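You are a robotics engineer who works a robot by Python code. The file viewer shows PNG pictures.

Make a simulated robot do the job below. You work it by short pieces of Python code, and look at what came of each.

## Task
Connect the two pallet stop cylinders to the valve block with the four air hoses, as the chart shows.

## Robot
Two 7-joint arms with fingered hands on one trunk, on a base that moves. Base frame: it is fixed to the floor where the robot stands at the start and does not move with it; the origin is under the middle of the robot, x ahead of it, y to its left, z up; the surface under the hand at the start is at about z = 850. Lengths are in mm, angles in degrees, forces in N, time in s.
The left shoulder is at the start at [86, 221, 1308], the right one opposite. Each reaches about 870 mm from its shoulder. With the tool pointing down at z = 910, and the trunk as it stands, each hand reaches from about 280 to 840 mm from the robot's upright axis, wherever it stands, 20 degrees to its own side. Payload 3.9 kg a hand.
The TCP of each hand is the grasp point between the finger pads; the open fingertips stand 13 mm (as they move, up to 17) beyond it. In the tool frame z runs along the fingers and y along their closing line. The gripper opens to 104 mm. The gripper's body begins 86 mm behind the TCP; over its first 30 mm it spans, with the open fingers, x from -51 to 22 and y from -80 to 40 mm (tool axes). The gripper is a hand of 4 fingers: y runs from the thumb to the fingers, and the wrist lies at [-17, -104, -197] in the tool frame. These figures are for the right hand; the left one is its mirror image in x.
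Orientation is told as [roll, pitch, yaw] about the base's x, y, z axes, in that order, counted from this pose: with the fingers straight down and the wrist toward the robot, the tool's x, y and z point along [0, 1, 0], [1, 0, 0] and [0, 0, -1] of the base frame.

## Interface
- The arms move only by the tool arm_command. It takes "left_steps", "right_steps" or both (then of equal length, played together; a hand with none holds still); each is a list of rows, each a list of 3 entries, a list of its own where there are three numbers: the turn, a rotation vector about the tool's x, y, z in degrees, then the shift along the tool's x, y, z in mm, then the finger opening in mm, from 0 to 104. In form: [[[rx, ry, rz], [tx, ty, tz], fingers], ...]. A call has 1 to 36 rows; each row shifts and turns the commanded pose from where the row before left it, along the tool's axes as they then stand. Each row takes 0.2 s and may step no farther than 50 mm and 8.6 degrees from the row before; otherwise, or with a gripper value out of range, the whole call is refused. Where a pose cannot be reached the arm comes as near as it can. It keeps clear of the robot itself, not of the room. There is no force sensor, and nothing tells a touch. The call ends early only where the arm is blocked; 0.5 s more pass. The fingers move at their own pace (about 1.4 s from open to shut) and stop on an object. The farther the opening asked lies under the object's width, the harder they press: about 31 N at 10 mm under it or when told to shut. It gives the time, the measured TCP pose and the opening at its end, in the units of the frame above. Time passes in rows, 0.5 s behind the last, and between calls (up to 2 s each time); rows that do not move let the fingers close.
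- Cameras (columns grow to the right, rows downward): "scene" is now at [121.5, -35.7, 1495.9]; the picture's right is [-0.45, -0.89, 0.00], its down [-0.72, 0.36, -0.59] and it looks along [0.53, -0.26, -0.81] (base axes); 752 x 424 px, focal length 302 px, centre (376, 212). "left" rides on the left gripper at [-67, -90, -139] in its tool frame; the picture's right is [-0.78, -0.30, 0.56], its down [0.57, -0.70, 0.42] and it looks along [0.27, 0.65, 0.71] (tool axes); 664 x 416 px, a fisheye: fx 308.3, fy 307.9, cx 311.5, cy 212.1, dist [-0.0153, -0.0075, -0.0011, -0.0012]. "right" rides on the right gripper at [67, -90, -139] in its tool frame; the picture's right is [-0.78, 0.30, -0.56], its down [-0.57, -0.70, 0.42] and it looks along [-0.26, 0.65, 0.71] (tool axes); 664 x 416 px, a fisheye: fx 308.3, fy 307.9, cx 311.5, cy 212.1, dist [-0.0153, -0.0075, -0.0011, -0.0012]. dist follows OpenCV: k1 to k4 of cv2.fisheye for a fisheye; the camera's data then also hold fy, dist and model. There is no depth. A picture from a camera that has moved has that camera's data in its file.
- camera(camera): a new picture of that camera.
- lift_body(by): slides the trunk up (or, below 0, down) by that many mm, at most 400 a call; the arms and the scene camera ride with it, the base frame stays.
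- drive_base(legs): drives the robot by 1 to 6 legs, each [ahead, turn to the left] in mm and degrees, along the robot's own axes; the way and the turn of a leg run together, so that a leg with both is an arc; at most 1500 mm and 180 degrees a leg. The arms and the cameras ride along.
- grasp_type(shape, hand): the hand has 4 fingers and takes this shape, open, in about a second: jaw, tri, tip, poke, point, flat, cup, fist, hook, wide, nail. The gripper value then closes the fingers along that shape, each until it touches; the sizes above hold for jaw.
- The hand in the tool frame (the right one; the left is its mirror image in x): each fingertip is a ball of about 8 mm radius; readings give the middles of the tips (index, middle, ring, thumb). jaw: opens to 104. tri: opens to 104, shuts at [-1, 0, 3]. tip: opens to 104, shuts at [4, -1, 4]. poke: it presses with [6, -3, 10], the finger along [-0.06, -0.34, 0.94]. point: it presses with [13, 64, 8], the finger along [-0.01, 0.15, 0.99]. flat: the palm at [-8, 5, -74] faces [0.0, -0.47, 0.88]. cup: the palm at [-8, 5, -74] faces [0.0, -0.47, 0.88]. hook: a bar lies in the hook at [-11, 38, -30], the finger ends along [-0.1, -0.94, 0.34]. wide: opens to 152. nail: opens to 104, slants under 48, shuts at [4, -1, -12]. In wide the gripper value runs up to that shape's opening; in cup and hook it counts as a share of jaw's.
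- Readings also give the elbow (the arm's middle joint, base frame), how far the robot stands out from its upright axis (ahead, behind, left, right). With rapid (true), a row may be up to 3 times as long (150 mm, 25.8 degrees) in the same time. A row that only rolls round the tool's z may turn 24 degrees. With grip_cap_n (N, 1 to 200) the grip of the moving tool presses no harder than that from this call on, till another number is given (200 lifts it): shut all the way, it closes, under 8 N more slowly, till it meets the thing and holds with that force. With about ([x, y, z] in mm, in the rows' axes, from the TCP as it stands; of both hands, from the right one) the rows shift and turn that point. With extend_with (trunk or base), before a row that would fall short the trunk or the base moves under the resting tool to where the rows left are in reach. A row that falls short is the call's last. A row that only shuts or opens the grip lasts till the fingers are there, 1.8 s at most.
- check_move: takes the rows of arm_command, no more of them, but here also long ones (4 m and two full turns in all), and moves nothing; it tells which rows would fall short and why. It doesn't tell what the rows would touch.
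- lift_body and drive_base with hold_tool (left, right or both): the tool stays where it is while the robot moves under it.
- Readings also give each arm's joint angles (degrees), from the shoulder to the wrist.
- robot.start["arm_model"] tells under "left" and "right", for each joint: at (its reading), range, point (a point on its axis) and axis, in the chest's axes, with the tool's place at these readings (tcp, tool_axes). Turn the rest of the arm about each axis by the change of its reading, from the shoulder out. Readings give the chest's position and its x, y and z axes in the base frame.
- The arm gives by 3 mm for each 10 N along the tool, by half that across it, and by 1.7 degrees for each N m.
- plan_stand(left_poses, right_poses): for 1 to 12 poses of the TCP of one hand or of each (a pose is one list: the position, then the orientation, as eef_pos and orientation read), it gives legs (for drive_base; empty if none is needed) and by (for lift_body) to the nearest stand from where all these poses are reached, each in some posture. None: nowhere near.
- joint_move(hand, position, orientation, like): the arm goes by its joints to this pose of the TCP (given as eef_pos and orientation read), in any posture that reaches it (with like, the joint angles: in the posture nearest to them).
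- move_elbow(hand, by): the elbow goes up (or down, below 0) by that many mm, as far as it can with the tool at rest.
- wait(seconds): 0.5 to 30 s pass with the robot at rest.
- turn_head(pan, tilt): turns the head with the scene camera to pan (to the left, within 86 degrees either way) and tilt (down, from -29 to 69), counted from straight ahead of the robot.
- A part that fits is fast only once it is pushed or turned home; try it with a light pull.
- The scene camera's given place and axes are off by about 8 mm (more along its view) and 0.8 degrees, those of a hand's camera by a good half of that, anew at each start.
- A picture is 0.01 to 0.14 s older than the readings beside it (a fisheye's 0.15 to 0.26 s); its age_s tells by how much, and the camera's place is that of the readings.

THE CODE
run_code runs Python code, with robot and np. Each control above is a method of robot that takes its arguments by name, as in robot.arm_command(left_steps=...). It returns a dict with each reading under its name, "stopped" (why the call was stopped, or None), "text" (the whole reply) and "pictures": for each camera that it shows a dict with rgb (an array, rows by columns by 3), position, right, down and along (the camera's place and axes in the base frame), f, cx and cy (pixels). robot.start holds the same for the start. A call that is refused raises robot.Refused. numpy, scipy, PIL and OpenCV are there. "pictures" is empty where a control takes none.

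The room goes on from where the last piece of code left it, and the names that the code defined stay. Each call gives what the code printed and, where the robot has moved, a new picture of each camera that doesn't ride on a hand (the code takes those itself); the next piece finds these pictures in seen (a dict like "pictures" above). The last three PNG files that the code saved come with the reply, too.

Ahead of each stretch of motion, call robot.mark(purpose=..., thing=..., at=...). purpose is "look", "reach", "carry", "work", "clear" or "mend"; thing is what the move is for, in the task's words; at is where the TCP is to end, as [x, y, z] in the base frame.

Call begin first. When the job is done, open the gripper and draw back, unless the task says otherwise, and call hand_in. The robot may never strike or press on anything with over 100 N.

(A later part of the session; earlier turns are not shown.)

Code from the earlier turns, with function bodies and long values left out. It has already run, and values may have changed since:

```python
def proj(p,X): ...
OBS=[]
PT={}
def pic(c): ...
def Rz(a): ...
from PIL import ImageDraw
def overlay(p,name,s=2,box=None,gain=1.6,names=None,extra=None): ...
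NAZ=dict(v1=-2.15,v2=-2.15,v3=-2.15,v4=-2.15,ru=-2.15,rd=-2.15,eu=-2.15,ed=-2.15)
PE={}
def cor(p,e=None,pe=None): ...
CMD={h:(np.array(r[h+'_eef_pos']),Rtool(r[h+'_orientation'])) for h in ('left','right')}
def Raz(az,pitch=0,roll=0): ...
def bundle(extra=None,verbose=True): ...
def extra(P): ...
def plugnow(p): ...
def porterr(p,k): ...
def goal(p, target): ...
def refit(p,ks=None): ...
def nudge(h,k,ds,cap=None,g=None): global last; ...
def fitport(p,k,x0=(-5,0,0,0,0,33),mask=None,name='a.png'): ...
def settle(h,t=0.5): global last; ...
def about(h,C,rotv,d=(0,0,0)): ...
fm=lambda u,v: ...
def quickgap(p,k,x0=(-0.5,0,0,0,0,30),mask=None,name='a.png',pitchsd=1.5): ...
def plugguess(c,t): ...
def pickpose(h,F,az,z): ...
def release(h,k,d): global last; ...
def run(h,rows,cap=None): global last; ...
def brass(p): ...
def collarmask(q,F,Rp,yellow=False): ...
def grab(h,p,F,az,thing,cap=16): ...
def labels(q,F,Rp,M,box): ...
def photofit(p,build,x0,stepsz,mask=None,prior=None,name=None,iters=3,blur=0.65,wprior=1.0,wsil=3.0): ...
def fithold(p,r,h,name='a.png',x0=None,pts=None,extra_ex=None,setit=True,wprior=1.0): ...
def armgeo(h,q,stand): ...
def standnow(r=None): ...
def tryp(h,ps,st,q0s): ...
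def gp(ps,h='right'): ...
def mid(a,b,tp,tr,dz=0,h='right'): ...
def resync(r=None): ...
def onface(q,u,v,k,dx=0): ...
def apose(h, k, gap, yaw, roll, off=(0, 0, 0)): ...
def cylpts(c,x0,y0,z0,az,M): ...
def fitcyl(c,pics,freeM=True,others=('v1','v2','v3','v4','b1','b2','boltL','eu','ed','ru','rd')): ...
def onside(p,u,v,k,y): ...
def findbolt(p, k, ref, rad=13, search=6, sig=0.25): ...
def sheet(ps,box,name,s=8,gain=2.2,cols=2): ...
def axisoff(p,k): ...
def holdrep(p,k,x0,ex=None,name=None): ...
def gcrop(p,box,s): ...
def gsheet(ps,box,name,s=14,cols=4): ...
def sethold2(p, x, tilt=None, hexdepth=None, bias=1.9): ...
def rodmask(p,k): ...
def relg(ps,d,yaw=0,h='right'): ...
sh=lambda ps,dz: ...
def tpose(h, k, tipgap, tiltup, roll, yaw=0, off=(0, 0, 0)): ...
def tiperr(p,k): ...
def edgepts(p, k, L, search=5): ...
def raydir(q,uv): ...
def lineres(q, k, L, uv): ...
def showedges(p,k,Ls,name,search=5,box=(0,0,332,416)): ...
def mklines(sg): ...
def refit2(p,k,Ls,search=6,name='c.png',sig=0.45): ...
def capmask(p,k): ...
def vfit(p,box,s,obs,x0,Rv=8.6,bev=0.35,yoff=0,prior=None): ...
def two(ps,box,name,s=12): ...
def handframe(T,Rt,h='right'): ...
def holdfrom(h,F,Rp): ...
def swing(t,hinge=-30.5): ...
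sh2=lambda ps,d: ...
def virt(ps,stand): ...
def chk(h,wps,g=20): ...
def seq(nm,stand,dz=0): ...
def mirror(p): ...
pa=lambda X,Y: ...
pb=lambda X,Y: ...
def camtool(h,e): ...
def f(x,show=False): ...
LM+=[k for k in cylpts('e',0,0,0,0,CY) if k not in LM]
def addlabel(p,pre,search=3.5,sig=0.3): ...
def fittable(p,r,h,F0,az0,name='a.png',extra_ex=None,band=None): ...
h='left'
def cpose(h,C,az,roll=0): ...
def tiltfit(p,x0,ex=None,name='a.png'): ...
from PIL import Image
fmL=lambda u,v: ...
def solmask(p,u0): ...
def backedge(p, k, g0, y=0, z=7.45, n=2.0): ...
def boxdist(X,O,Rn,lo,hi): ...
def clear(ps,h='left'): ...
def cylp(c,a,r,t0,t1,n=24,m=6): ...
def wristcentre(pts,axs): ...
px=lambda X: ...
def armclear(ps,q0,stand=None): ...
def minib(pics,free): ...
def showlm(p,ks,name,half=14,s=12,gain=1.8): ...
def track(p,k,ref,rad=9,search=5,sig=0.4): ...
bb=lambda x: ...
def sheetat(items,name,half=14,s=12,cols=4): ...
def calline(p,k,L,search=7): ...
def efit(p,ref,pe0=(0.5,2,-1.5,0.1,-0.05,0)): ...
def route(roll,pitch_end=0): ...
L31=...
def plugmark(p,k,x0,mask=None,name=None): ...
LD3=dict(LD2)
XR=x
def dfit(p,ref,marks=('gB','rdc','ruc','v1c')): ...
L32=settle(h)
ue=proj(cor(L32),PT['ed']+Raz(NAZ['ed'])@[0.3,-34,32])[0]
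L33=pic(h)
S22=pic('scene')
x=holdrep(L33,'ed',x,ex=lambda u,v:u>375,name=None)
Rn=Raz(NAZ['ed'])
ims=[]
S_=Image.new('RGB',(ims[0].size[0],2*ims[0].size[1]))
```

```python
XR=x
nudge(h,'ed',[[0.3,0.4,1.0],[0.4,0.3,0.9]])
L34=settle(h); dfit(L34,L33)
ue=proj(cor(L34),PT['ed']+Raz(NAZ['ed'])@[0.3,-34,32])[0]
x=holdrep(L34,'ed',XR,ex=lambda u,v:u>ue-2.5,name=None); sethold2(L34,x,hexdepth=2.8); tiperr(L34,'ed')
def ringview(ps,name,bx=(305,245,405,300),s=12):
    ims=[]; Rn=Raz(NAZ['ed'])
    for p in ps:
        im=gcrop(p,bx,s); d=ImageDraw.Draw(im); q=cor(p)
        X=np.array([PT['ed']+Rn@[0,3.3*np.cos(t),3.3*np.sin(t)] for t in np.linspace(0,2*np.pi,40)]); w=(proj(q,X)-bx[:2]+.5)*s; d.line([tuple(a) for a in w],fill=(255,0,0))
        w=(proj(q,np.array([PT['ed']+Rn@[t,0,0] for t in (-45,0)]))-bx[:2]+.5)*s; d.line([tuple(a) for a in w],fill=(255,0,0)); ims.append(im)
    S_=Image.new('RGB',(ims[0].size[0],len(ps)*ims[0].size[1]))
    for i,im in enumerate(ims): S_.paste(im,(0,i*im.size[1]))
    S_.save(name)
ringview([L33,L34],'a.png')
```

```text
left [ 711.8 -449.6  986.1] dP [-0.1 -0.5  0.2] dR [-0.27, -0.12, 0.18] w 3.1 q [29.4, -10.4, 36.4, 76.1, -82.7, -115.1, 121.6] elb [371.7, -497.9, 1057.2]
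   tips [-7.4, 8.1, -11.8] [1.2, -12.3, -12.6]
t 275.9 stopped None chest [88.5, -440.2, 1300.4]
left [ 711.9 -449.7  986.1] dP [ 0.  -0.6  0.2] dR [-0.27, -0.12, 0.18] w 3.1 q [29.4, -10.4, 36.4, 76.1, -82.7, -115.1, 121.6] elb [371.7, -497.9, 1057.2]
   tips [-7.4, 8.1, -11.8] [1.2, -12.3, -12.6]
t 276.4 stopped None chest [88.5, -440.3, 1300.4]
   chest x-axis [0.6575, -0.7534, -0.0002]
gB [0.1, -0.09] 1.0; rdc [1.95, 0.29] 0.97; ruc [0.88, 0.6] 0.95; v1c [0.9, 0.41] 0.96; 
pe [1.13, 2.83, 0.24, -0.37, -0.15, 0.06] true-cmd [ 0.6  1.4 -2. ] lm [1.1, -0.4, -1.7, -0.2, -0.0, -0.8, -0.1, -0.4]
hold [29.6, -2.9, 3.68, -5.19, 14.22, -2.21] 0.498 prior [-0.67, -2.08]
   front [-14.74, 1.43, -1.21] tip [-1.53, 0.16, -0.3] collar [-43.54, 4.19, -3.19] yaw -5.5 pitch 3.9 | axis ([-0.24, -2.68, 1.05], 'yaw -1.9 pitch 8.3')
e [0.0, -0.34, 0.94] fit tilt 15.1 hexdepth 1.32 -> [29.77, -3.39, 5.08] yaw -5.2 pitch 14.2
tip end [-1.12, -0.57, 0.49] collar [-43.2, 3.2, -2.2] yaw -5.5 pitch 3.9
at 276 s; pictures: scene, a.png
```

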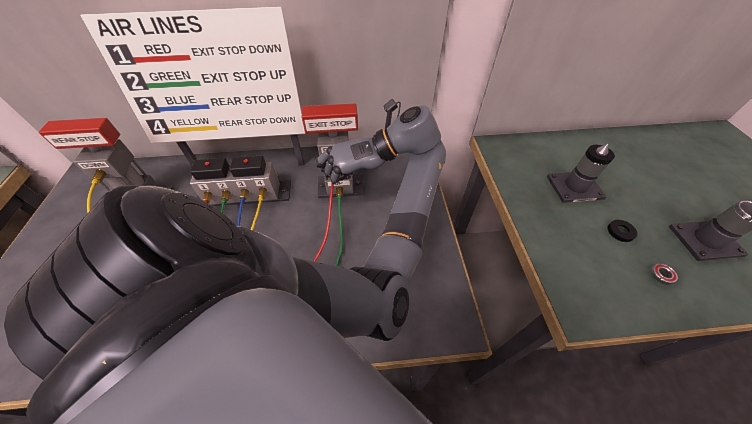

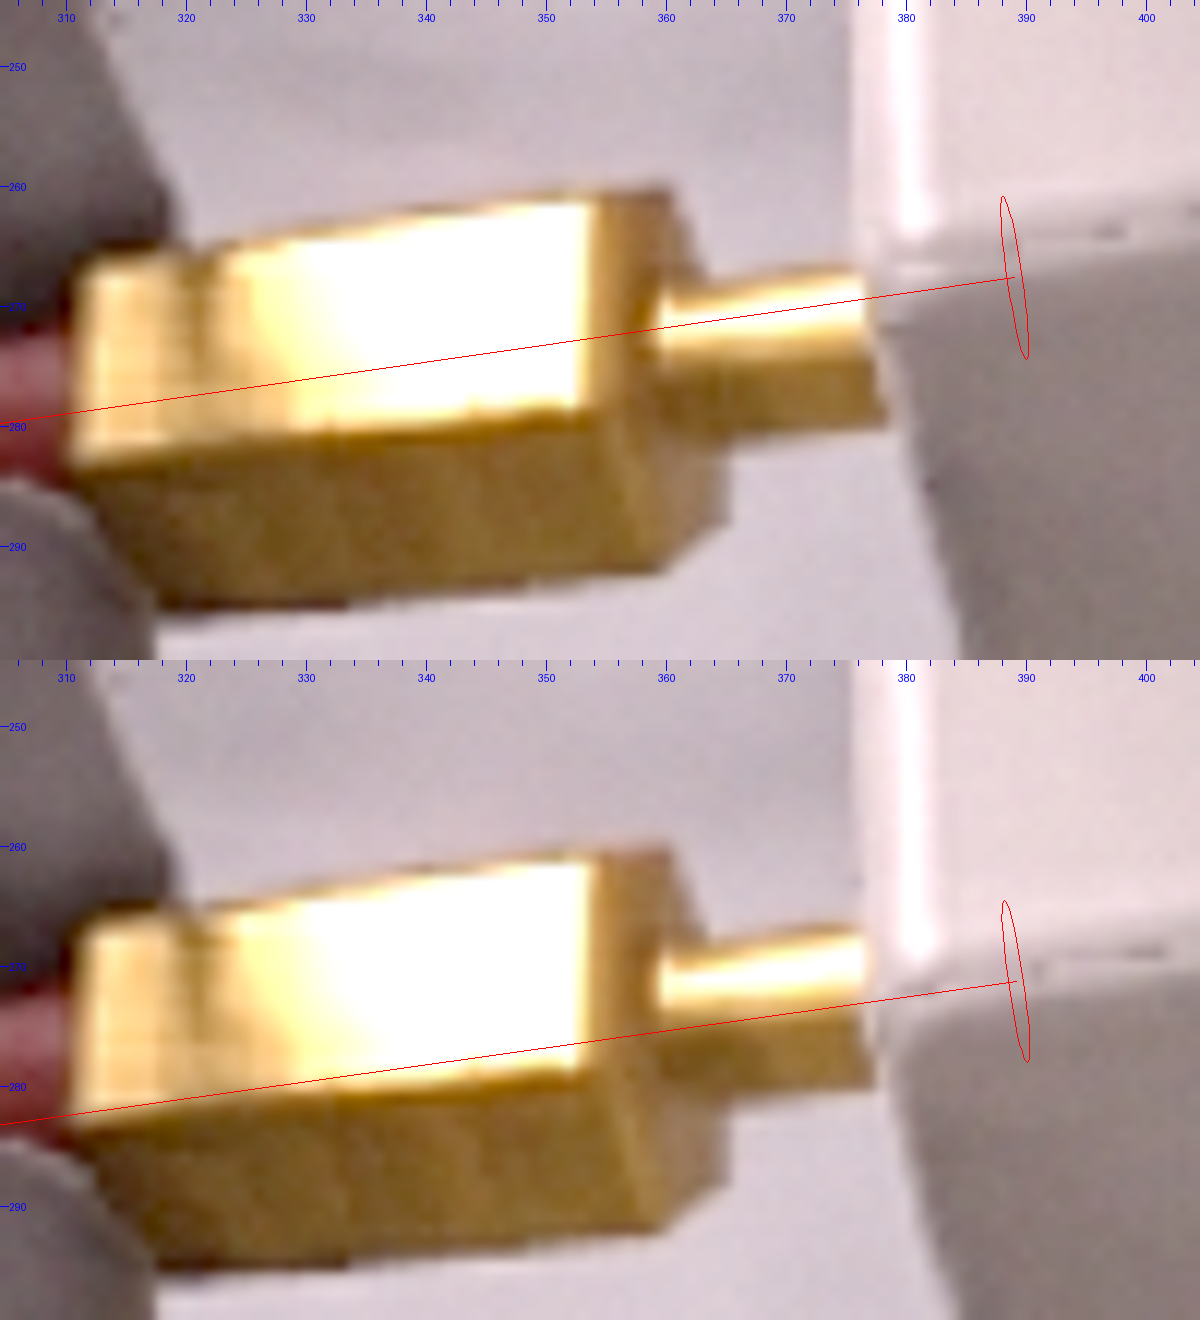

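```python
XR=x
nudge(h,'ed',[[1.2,0.3,-0.1],[1.6,0,0],[1.5,0,0]])
L35=settle(h); dfit(L35,L34)
ue=proj(cor(L35),PT['ed']+Raz(NAZ['ed'])@[0.3,-34,32])[0]; print(ue)
x=holdrep(L35,'ed',XR,ex=lambda u,v:u>ue-2.5,name='b.png'); sethold2(L35,x,hexdepth=2.6); tiperr(L35,'ed')
ringview([L34,L35],'a.png')
```

```text
left [ 717.2 -449.6  985.7] dP [ 1.  -0.6 -0.1] dR [-0.27, -0.12, 0.18] w 3.0 q [30.0, -9.7, 36.7, 75.2, -82.4, -115.0, 121.7] elb [376.0, -500.4, 1059.6]
   tips [-7.4, 8.1, -11.8] [0.8, -11.9, -13.8]
t 277.5 stopped None chest [88.0, -440.3, 1300.4]
left [ 716.6 -448.   986.9] dP [0.4 1.  1.1] dR [-0.27, -0.12, 0.28] w 2.8 q [30.0, -9.6, 36.7, 75.2, -82.4, -114.9, 121.7] elb [376.2, -499.2, 1056.8]
   tips [-7.3, 6.9, -11.5] [1.0, -10.6, -13.4]
t 278.0 stopped None chest [88.1, -440.0, 1300.4]
   chest x-axis [0.6577, -0.7533, 0.0002]
gB [1.98, 0.27] 0.99; rdc not found 0.7279267
ruc [-4.97, 1.31] 0.83; v1c [0.88, 0.23] 0.97; 
pe [-0.75, 2.95, 0.45, -0.4, -0.06, -0.24] true-cmd [ 0.9  2.4 -1.1] lm [0.5, -0.5, 7.4, -2.0, -1.6, -0.3]
365.03496611800915
hold [29.09, -4.37, 3.94, -6.66, 11.29, -9.24] 0.467 prior [-2.37, -0.9]
   front [-10.59, 1.26, -0.73] tip [2.64, -0.04, -0.56] collar [-39.45, 4.12, -1.09] yaw -5.7 pitch 0.7 | axis ([-0.27, -4.28, 0.91], 'yaw -1.8 pitch 8.2')
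e [0.0, -0.34, 0.94] fit tilt 12.9 hexdepth 2.52 -> [29.1, -4.4, 4.01] yaw -6.7 pitch 11.3
tip end [2.68, 0.2, -0.54] collar [-39.4, 4.1, -1.0] yaw -5.7 pitch 0.7
at 278 s; pictures: scene, b.png, a.png
```

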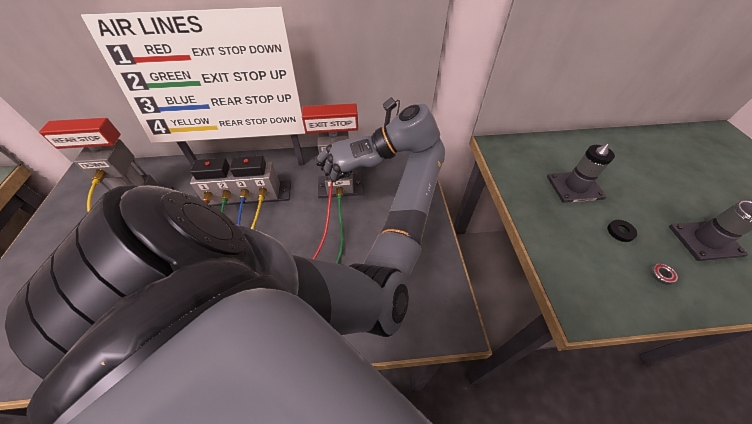

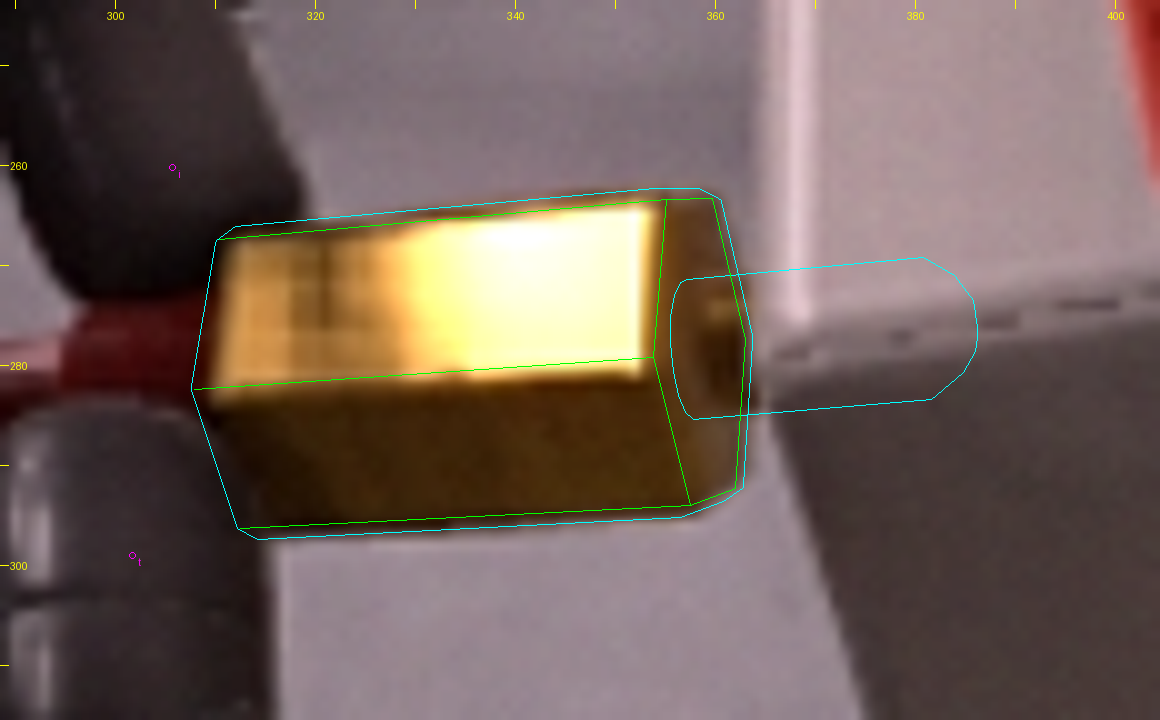

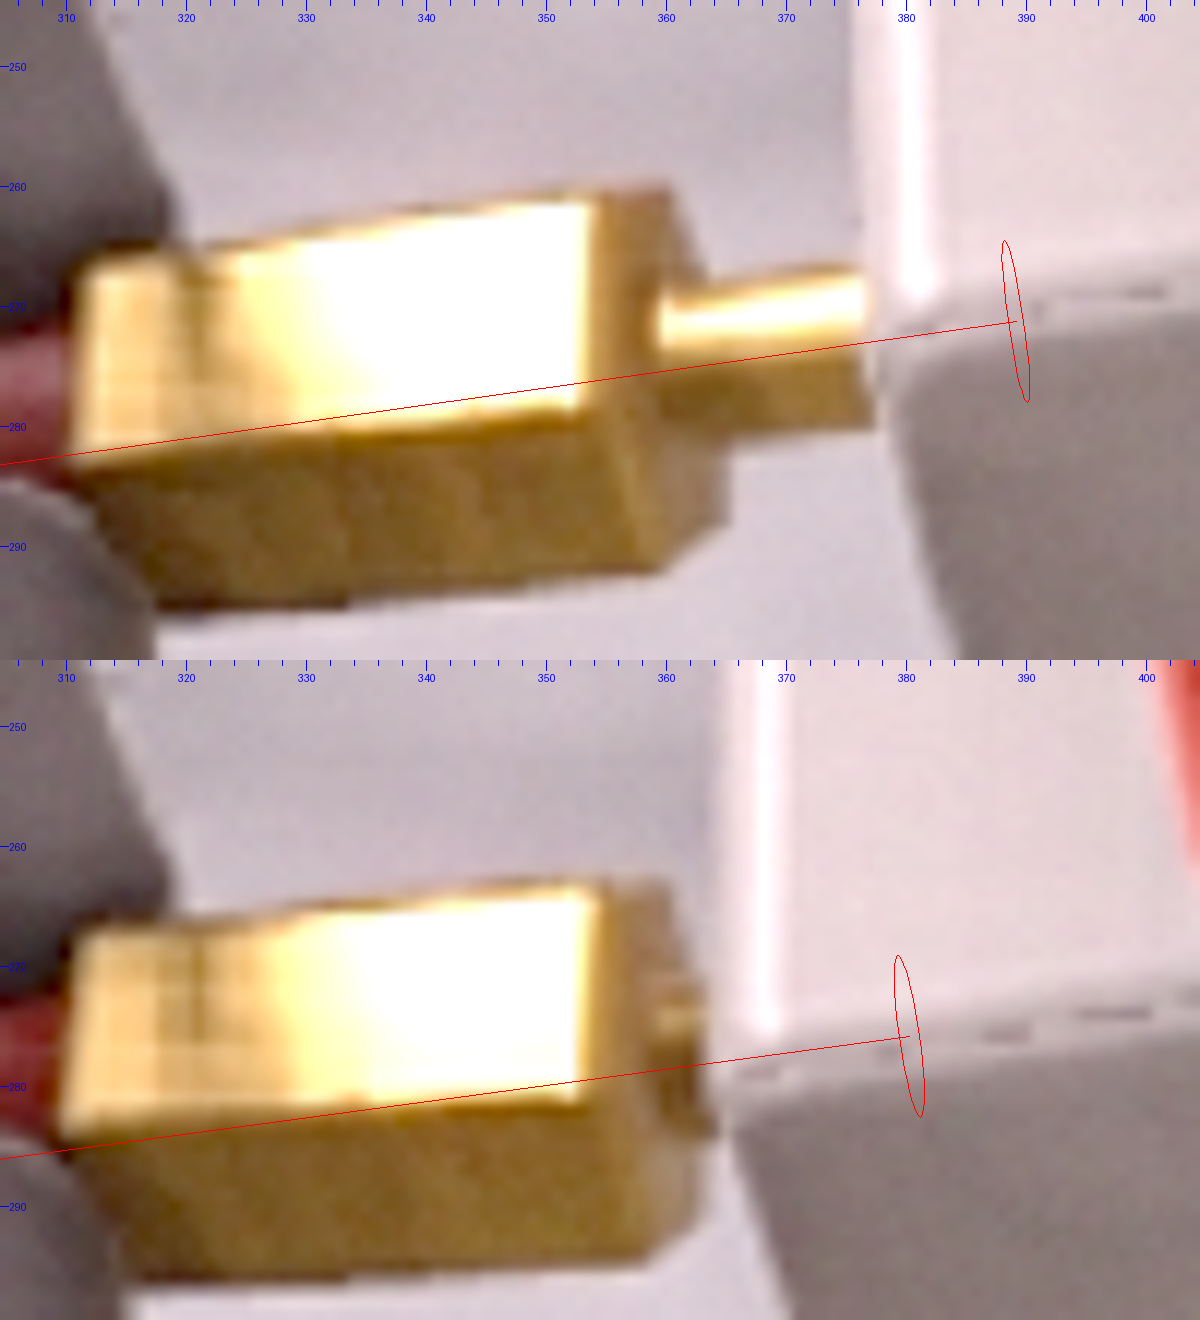

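```python
robot.mark(purpose='work',thing='red hose plug into exit stop DOWN port',at=(CMD[h][0]+Raz(NAZ['ed'])@[21,-6.5,1]).tolist())
nudge(h,'ed',[[1.6,-2.1,0.7],[2.4,-1.2,0.2],[2.4,-0.6,0],[2.4,-0.4,0]],cap=22)
L36=settle(h); PE[id(L35)][:]=[0.5,3,0.2,-0.38,-0.1,0]; dfit(L36,L35,marks=('gB',))
showedges(L36,'ed',LD3,'b.png',4,box=(240,0,664,416))
print(backedge(L36,'ed',5.5,-3,6.7),axisoff(L36,'ed'))
ringview([L35,L36],'a.png',bx=(285,245,385,305))
```

```text
left [ 722.7 -451.   986.8] dP [-2.1  2.6  0.1] dR [-0.17, -0.09, 0.68] w 1.5 q [31.5, -8.5, 37.3, 72.6, -81.8, -115.3, 122.8] elb [384.2, -505.4, 1065.2]
   tips [-8.3, 8.2, -10.7] [2.3, -9.9, -16.3]
t 279.3 stopped None chest [86.5, -439.9, 1299.6]
left [ 722.7 -451.   986.8] dP [-2.1  2.6  0.1] dR [-0.17, -0.09, 0.68] w 1.5 q [31.5, -8.5, 37.3, 72.6, -81.8, -115.2, 122.8] elb [384.2, -505.4, 1065.2]
   tips [-8.3, 8.2, -10.7] [2.3, -9.9, -16.3]
t 279.8 stopped None chest [86.6, -439.9, 1299.6]
   chest x-axis [0.6577, -0.7533, 0.0015]
gB [-1.17, -0.56] 0.99; 
pe [0.61, 2.86, -0.28, -0.52, -0.2, -0.03] true-cmd [-2.2  3.2 -1.8] lm [0.8, -1.3]
E1 [0.1, -0.3, -0.5, -0.3, 1.3, 1.4, 1.1, 1.1, -0.4, -0.5]
E2 [-0.5, 0.3, -0.5, -0.8, -0.9, -0.7, -0.6, -0.9, -1.0, -0.8, -0.6, -0.4, 0.1, -0.5]
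E3 [0.5, 0.4, 0.2, 0.4, 0.3, 0.2, -0.2, 0.8, -0.2, -0.3]
E4 [0.1, 0.1, 0.1, 0.0, 0.0, 0.2, 0.2, 0.2, 0.3, 1.1]
E7 [0.4, -2.5, 0.0, -2.6, -0.1, 0.8, 0.9, -2.3, -1.1, 1.4]
[5.  5.1 5.2 5.2 5.2] ([0.07, -1.12, -0.81], 'yaw -2.4 pitch 8.4')
at 280 s; pictures: scene, b.png, a.png
```

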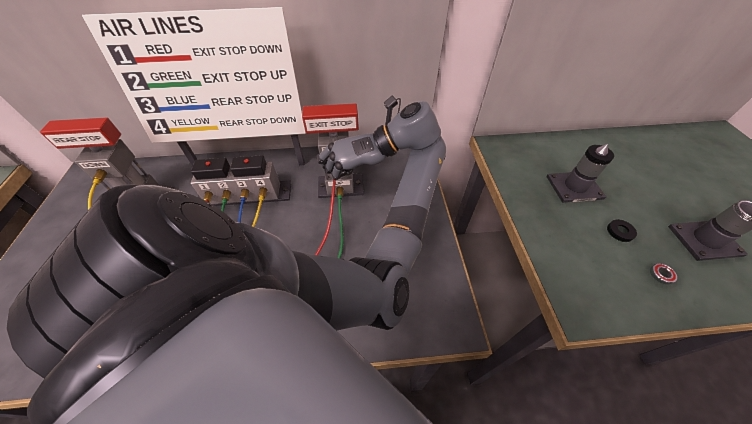

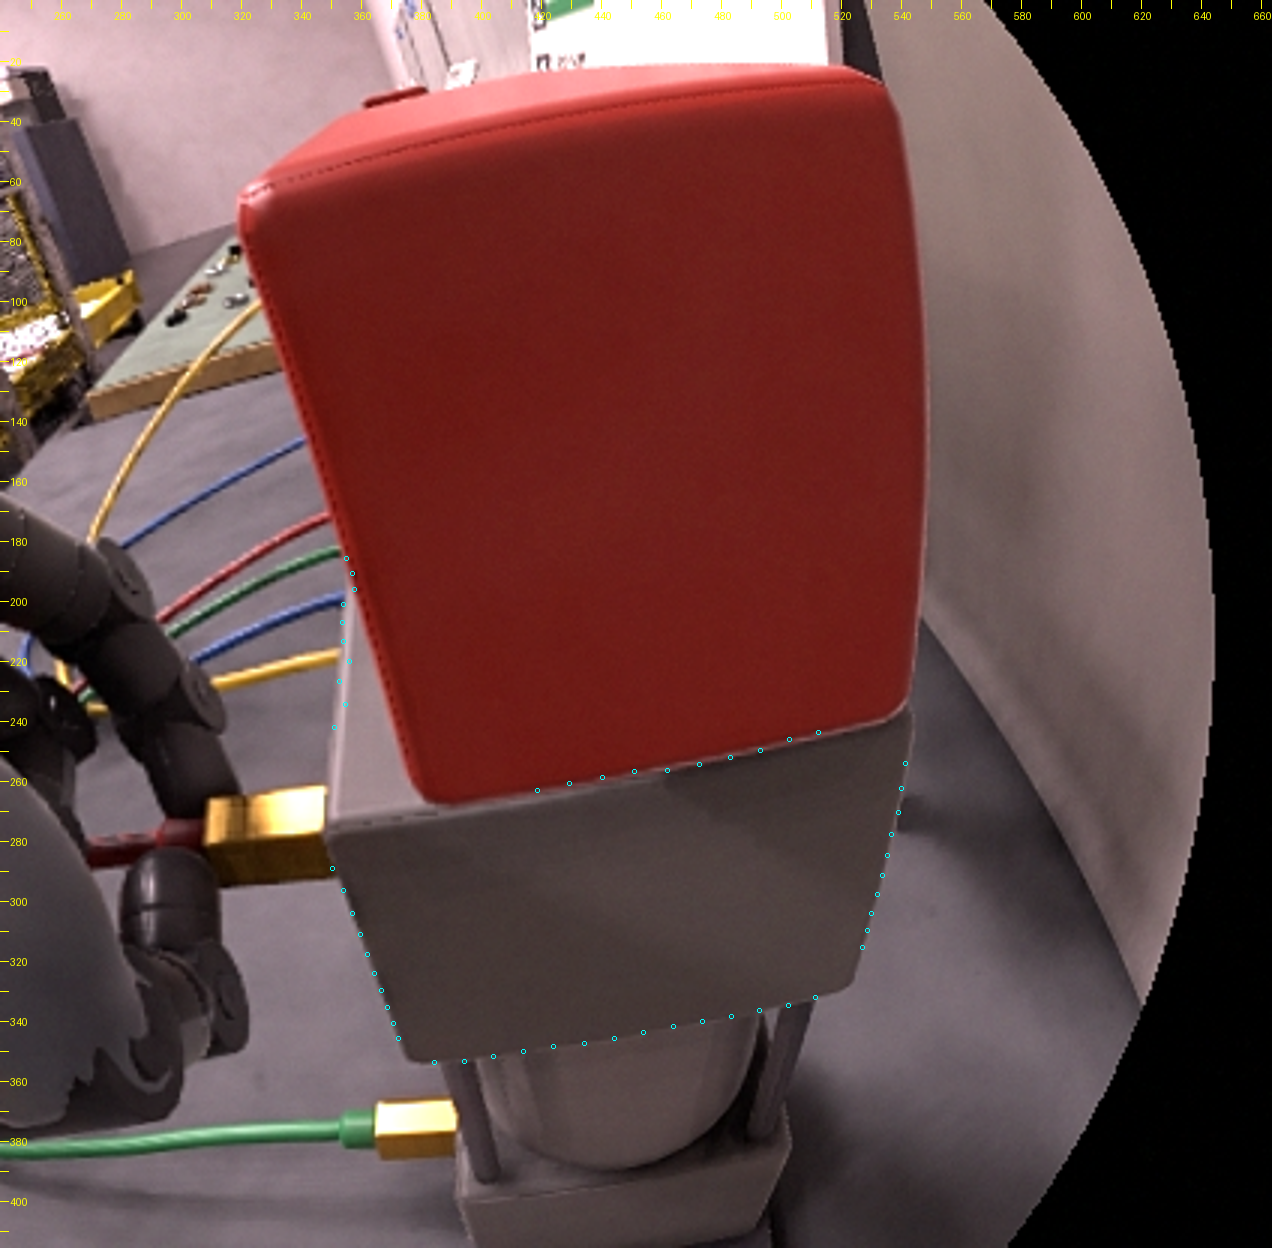

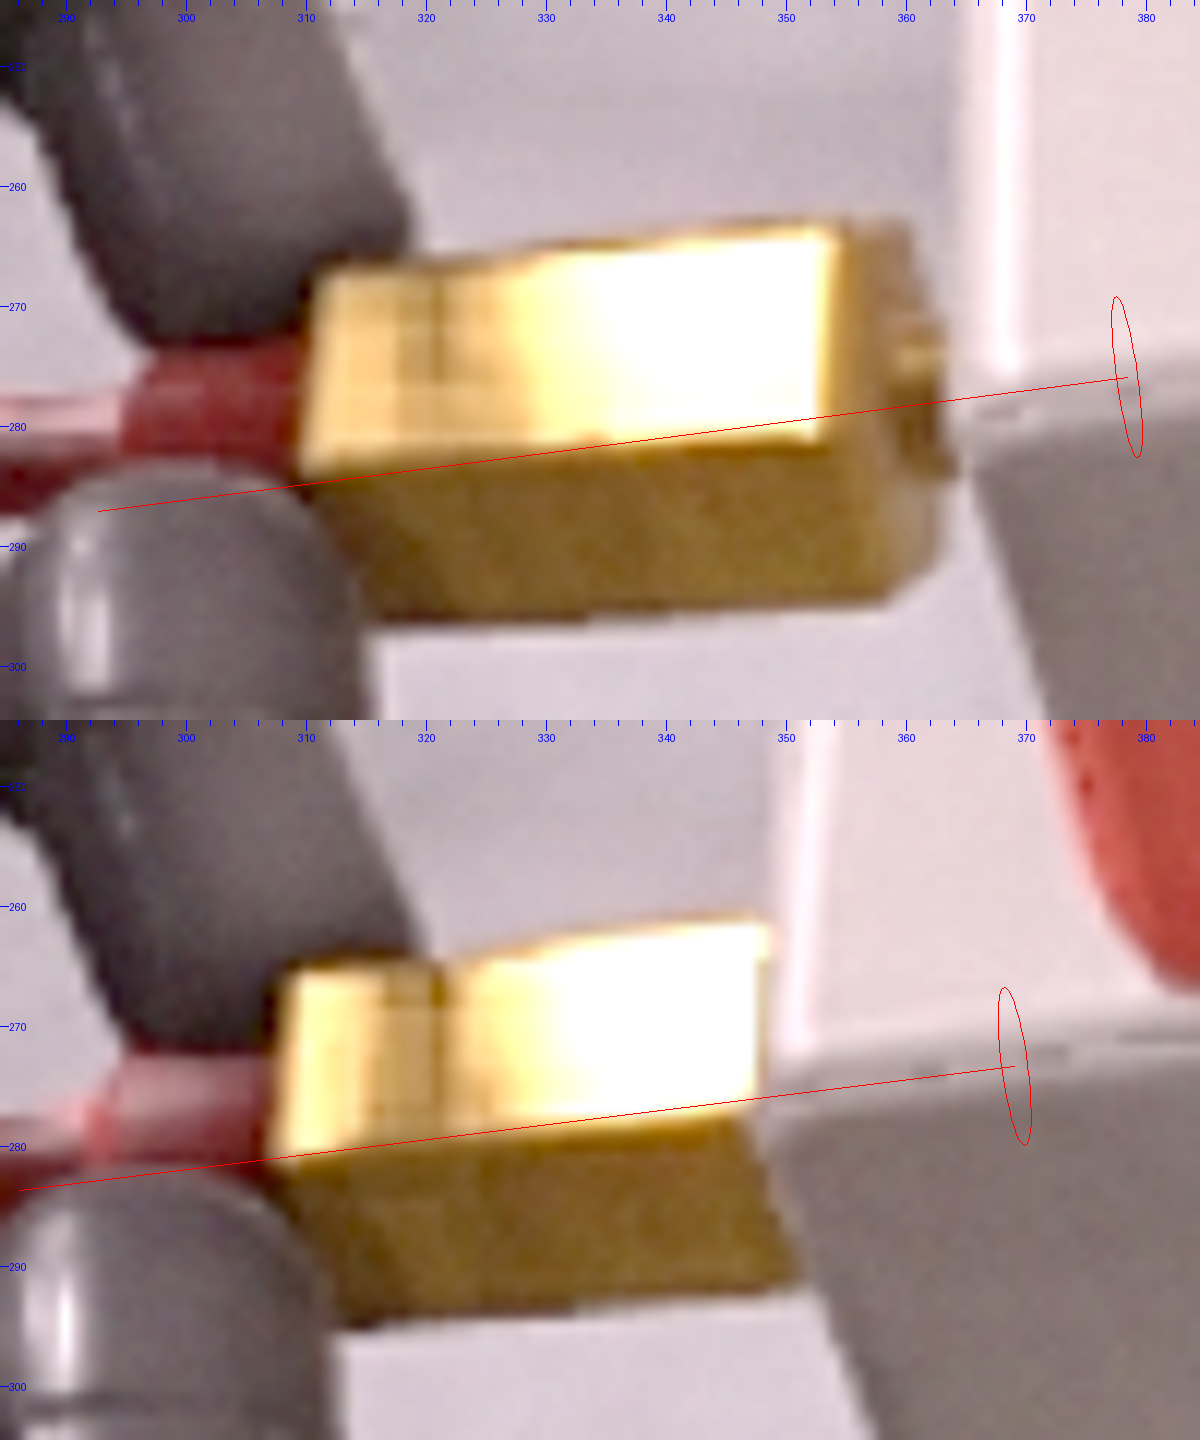

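```python
nudge(h,'ed',[[2.4,-0.5,0],[2.4,-0.4,0],[2.4,-0.4,0],[2.4,-0.3,0],[1.2,-0.1,0],[0.7,0,0]],cap=22)
LD3.pop('E7')
L37=settle(h); dfit(L37,L36,marks=('gB',))
showedges(L37,'ed',LD3,'b.png',4,box=(240,0,664,416))
print(backedge(L37,'ed',0.3,-3,6.7),axisoff(L37,'ed'))
ringview([L36,L37],'a.png',bx=(285,245,385,305))
```

```text
left [ 729.1 -452.8  987.5] dP [-7.1  2.9  0.8] dR [-0.3, -0.04, 1.01] w 1.3 q [32.8, -7.2, 37.9, 70.2, -81.2, -115.3, 123.5] elb [394.2, -503.8, 1067.7]
   tips [-8.1, 8.0, -9.7] [3.1, -10.4, -14.0]
t 281.1 stopped None chest [85.5, -439.0, 1299.6]
left [ 729.1 -452.8  987.5] dP [-7.1  2.9  0.8] dR [-0.3, -0.04, 1.01] w 1.3 q [32.8, -7.2, 37.9, 70.2, -81.2, -115.2, 123.5] elb [394.2, -503.8, 1067.7]
   tips [-8.1, 8.0, -9.7] [3.1, -10.4, -14.0]
t 281.6 stopped None chest [85.4, -439.0, 1299.6]
   chest x-axis [0.6577, -0.7533, 0.0028]
gB [-1.62, 2.06] 0.99; 
pe [1.22, 3.93, -0.31, -0.53, -0.33, -0.03] true-cmd [-7.1  4.2 -1.9] lm [0.3, -2.2]
E1 [0.1, -0.2, -0.5, -0.5, -0.5, -0.3, 1.2, 1.3, 1.5, 1.2]
E2 [-0.1, -0.2, -0.6, -0.6, -0.3, -1.1, -1.0, -0.7, -0.6, -0.6, -1.1, -0.0, 0.4, -0.4]
E3 [0.4, 0.3, 0.1, -0.1, -0.2, -0.3, -0.2, 0.6, 0.5, 0.5]
E4 [0.0, -0.0, 0.0, -0.0, 0.1, -0.0, 0.1, 0.1, 0.1, 0.9]
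[-0.5 -0.3 -0.1 -0.   0.2] ([0.15, -0.34, -1.15], 'yaw -2.7 pitch 8.4')
at 282 s; pictures: scene, b.png, a.png
```

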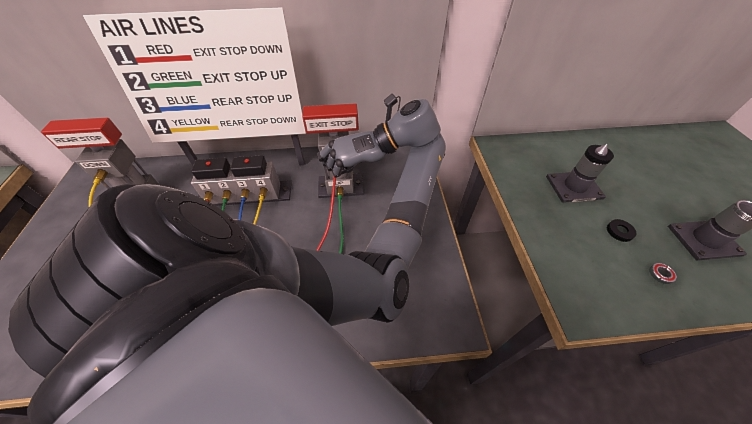

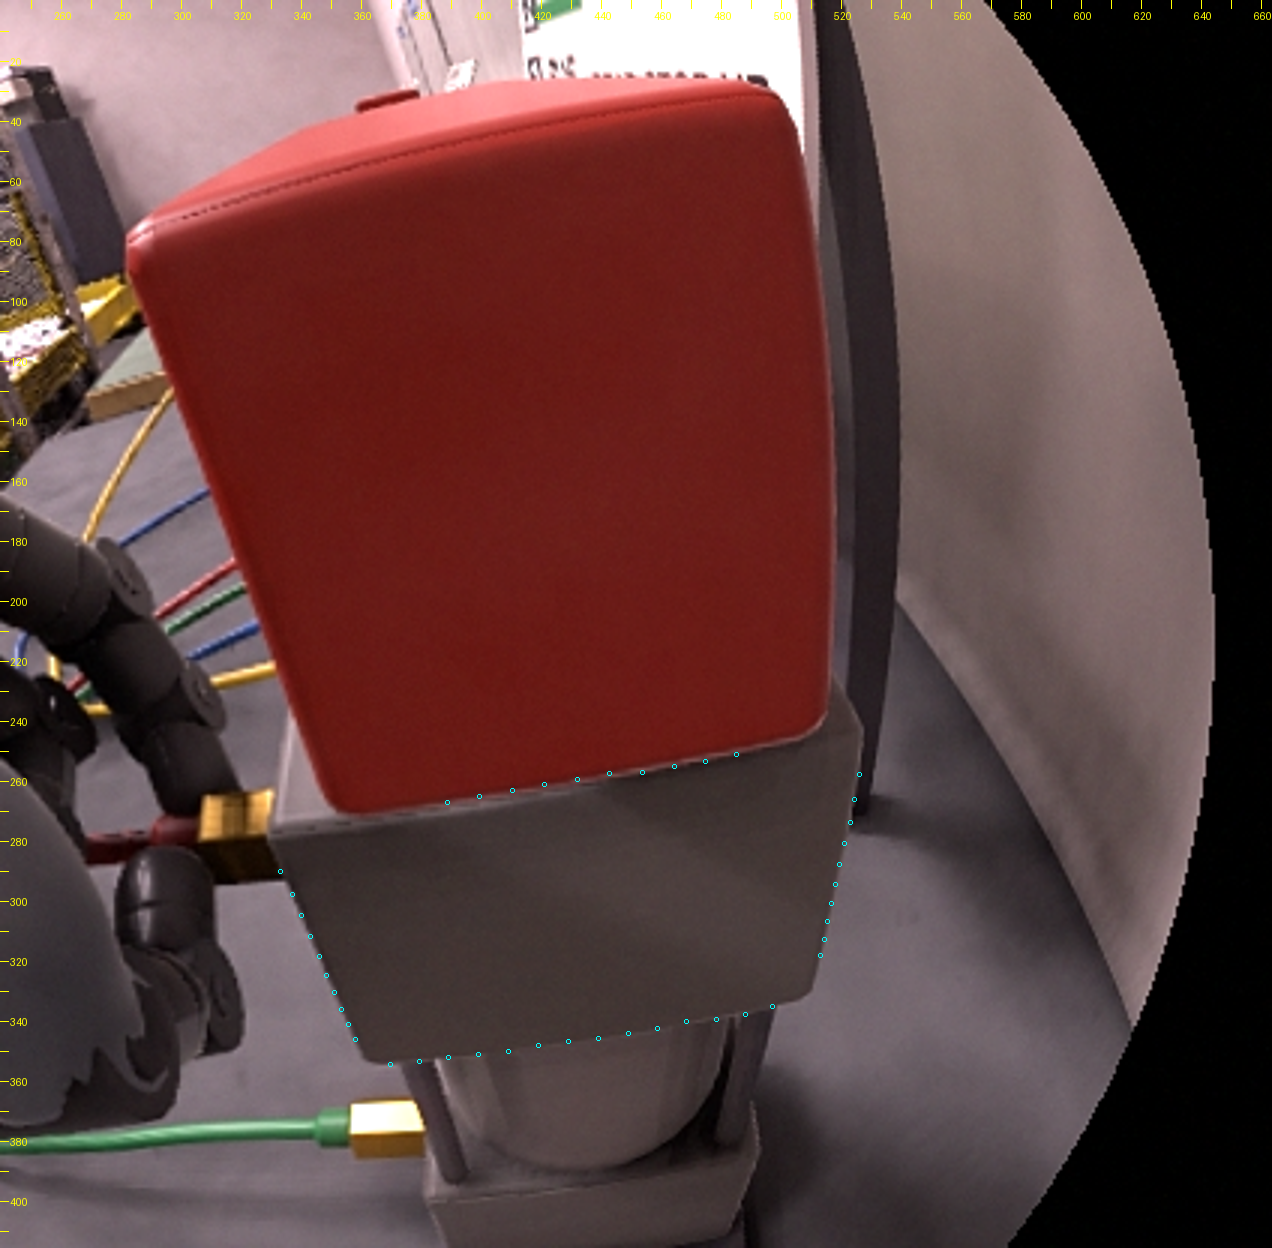

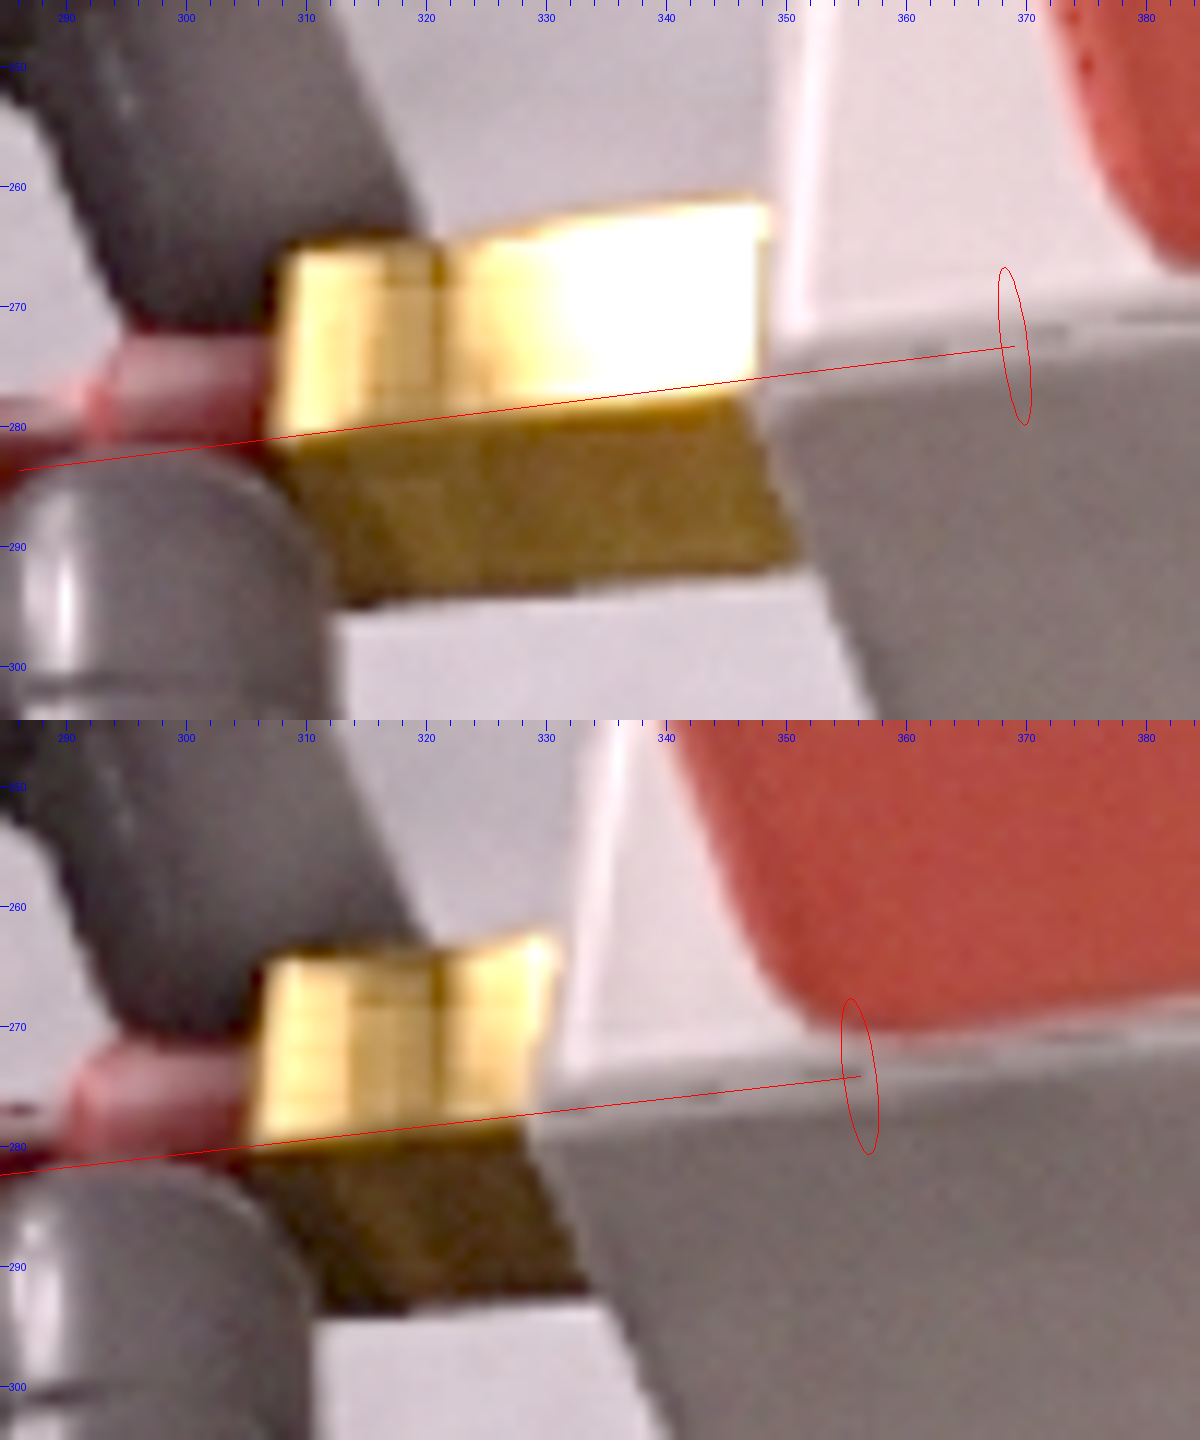

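```python
robot.mark(purpose='work',thing='light pull on red plug in exit stop DOWN port',at=(CMD[h][0]+Raz(NAZ['ed'])@[-13,3.6,0]).tolist())
nudge(h,'ed',[[-4,1.3,0],[-4,1.3,0],[-3,0.8,0],[-2.0,0.2,0],[0,0,0]],cap=16)
L38=pic(h); dfit(L38,L37,marks=('gB',))
showedges(L38,'ed',LD3,'b.png',4,box=(240,0,664,416))
print(backedge(L38,'ed',0.3,-3,6.7),axisoff(L38,'ed'))
ringview([L37,L38],'a.png',bx=(285,245,385,305))
```

```text
left [ 727.8 -451.4  986.8] dP [4.4 0.2 0.1] dR [-0.27, -0.12, 0.28] w 0.7 q [31.4, -8.3, 37.1, 72.9, -81.7, -114.9, 122.4] elb [384.6, -501.9, 1064.9]
   tips [-8.3, 6.6, -10.1] [1.7, -10.2, -13.7]
t 282.7 stopped None chest [89.0, -440.2, 1299.7]
gB [1.46, 0.33] 0.99; 
pe [0.3, 3.63, -0.64, -0.48, -0.18, -0.07] true-cmd [ 4.   0.8 -2.3] lm [0.8, -1.6]
E1 [0.0, 0.2, -0.0, -0.2, -0.3, 1.6, 1.6, -0.1, 0.1, -0.1]
E2 [-0.6, 0.4, -0.9, -0.7, -0.4, -1.1, -0.7, -0.6, -0.8, -0.8, -0.2, -0.6, 0.5, -0.1]
E3 [0.4, 0.3, 0.2, 0.2, 0.1, 0.1, -0.4, 0.9, -0.3, -0.3]
E4 [-0.0, 0.0, 0.1, -0.1, 0.0, 0.1, 0.1, 0.1, 0.0, 0.9]
[-0.5 -0.5 -0.6 -0.3 -0.1] ([0.05, -0.72, -0.53], 'yaw -1.9 pitch 8.1')
at 283 s; pictures: scene, b.png, a.png
```

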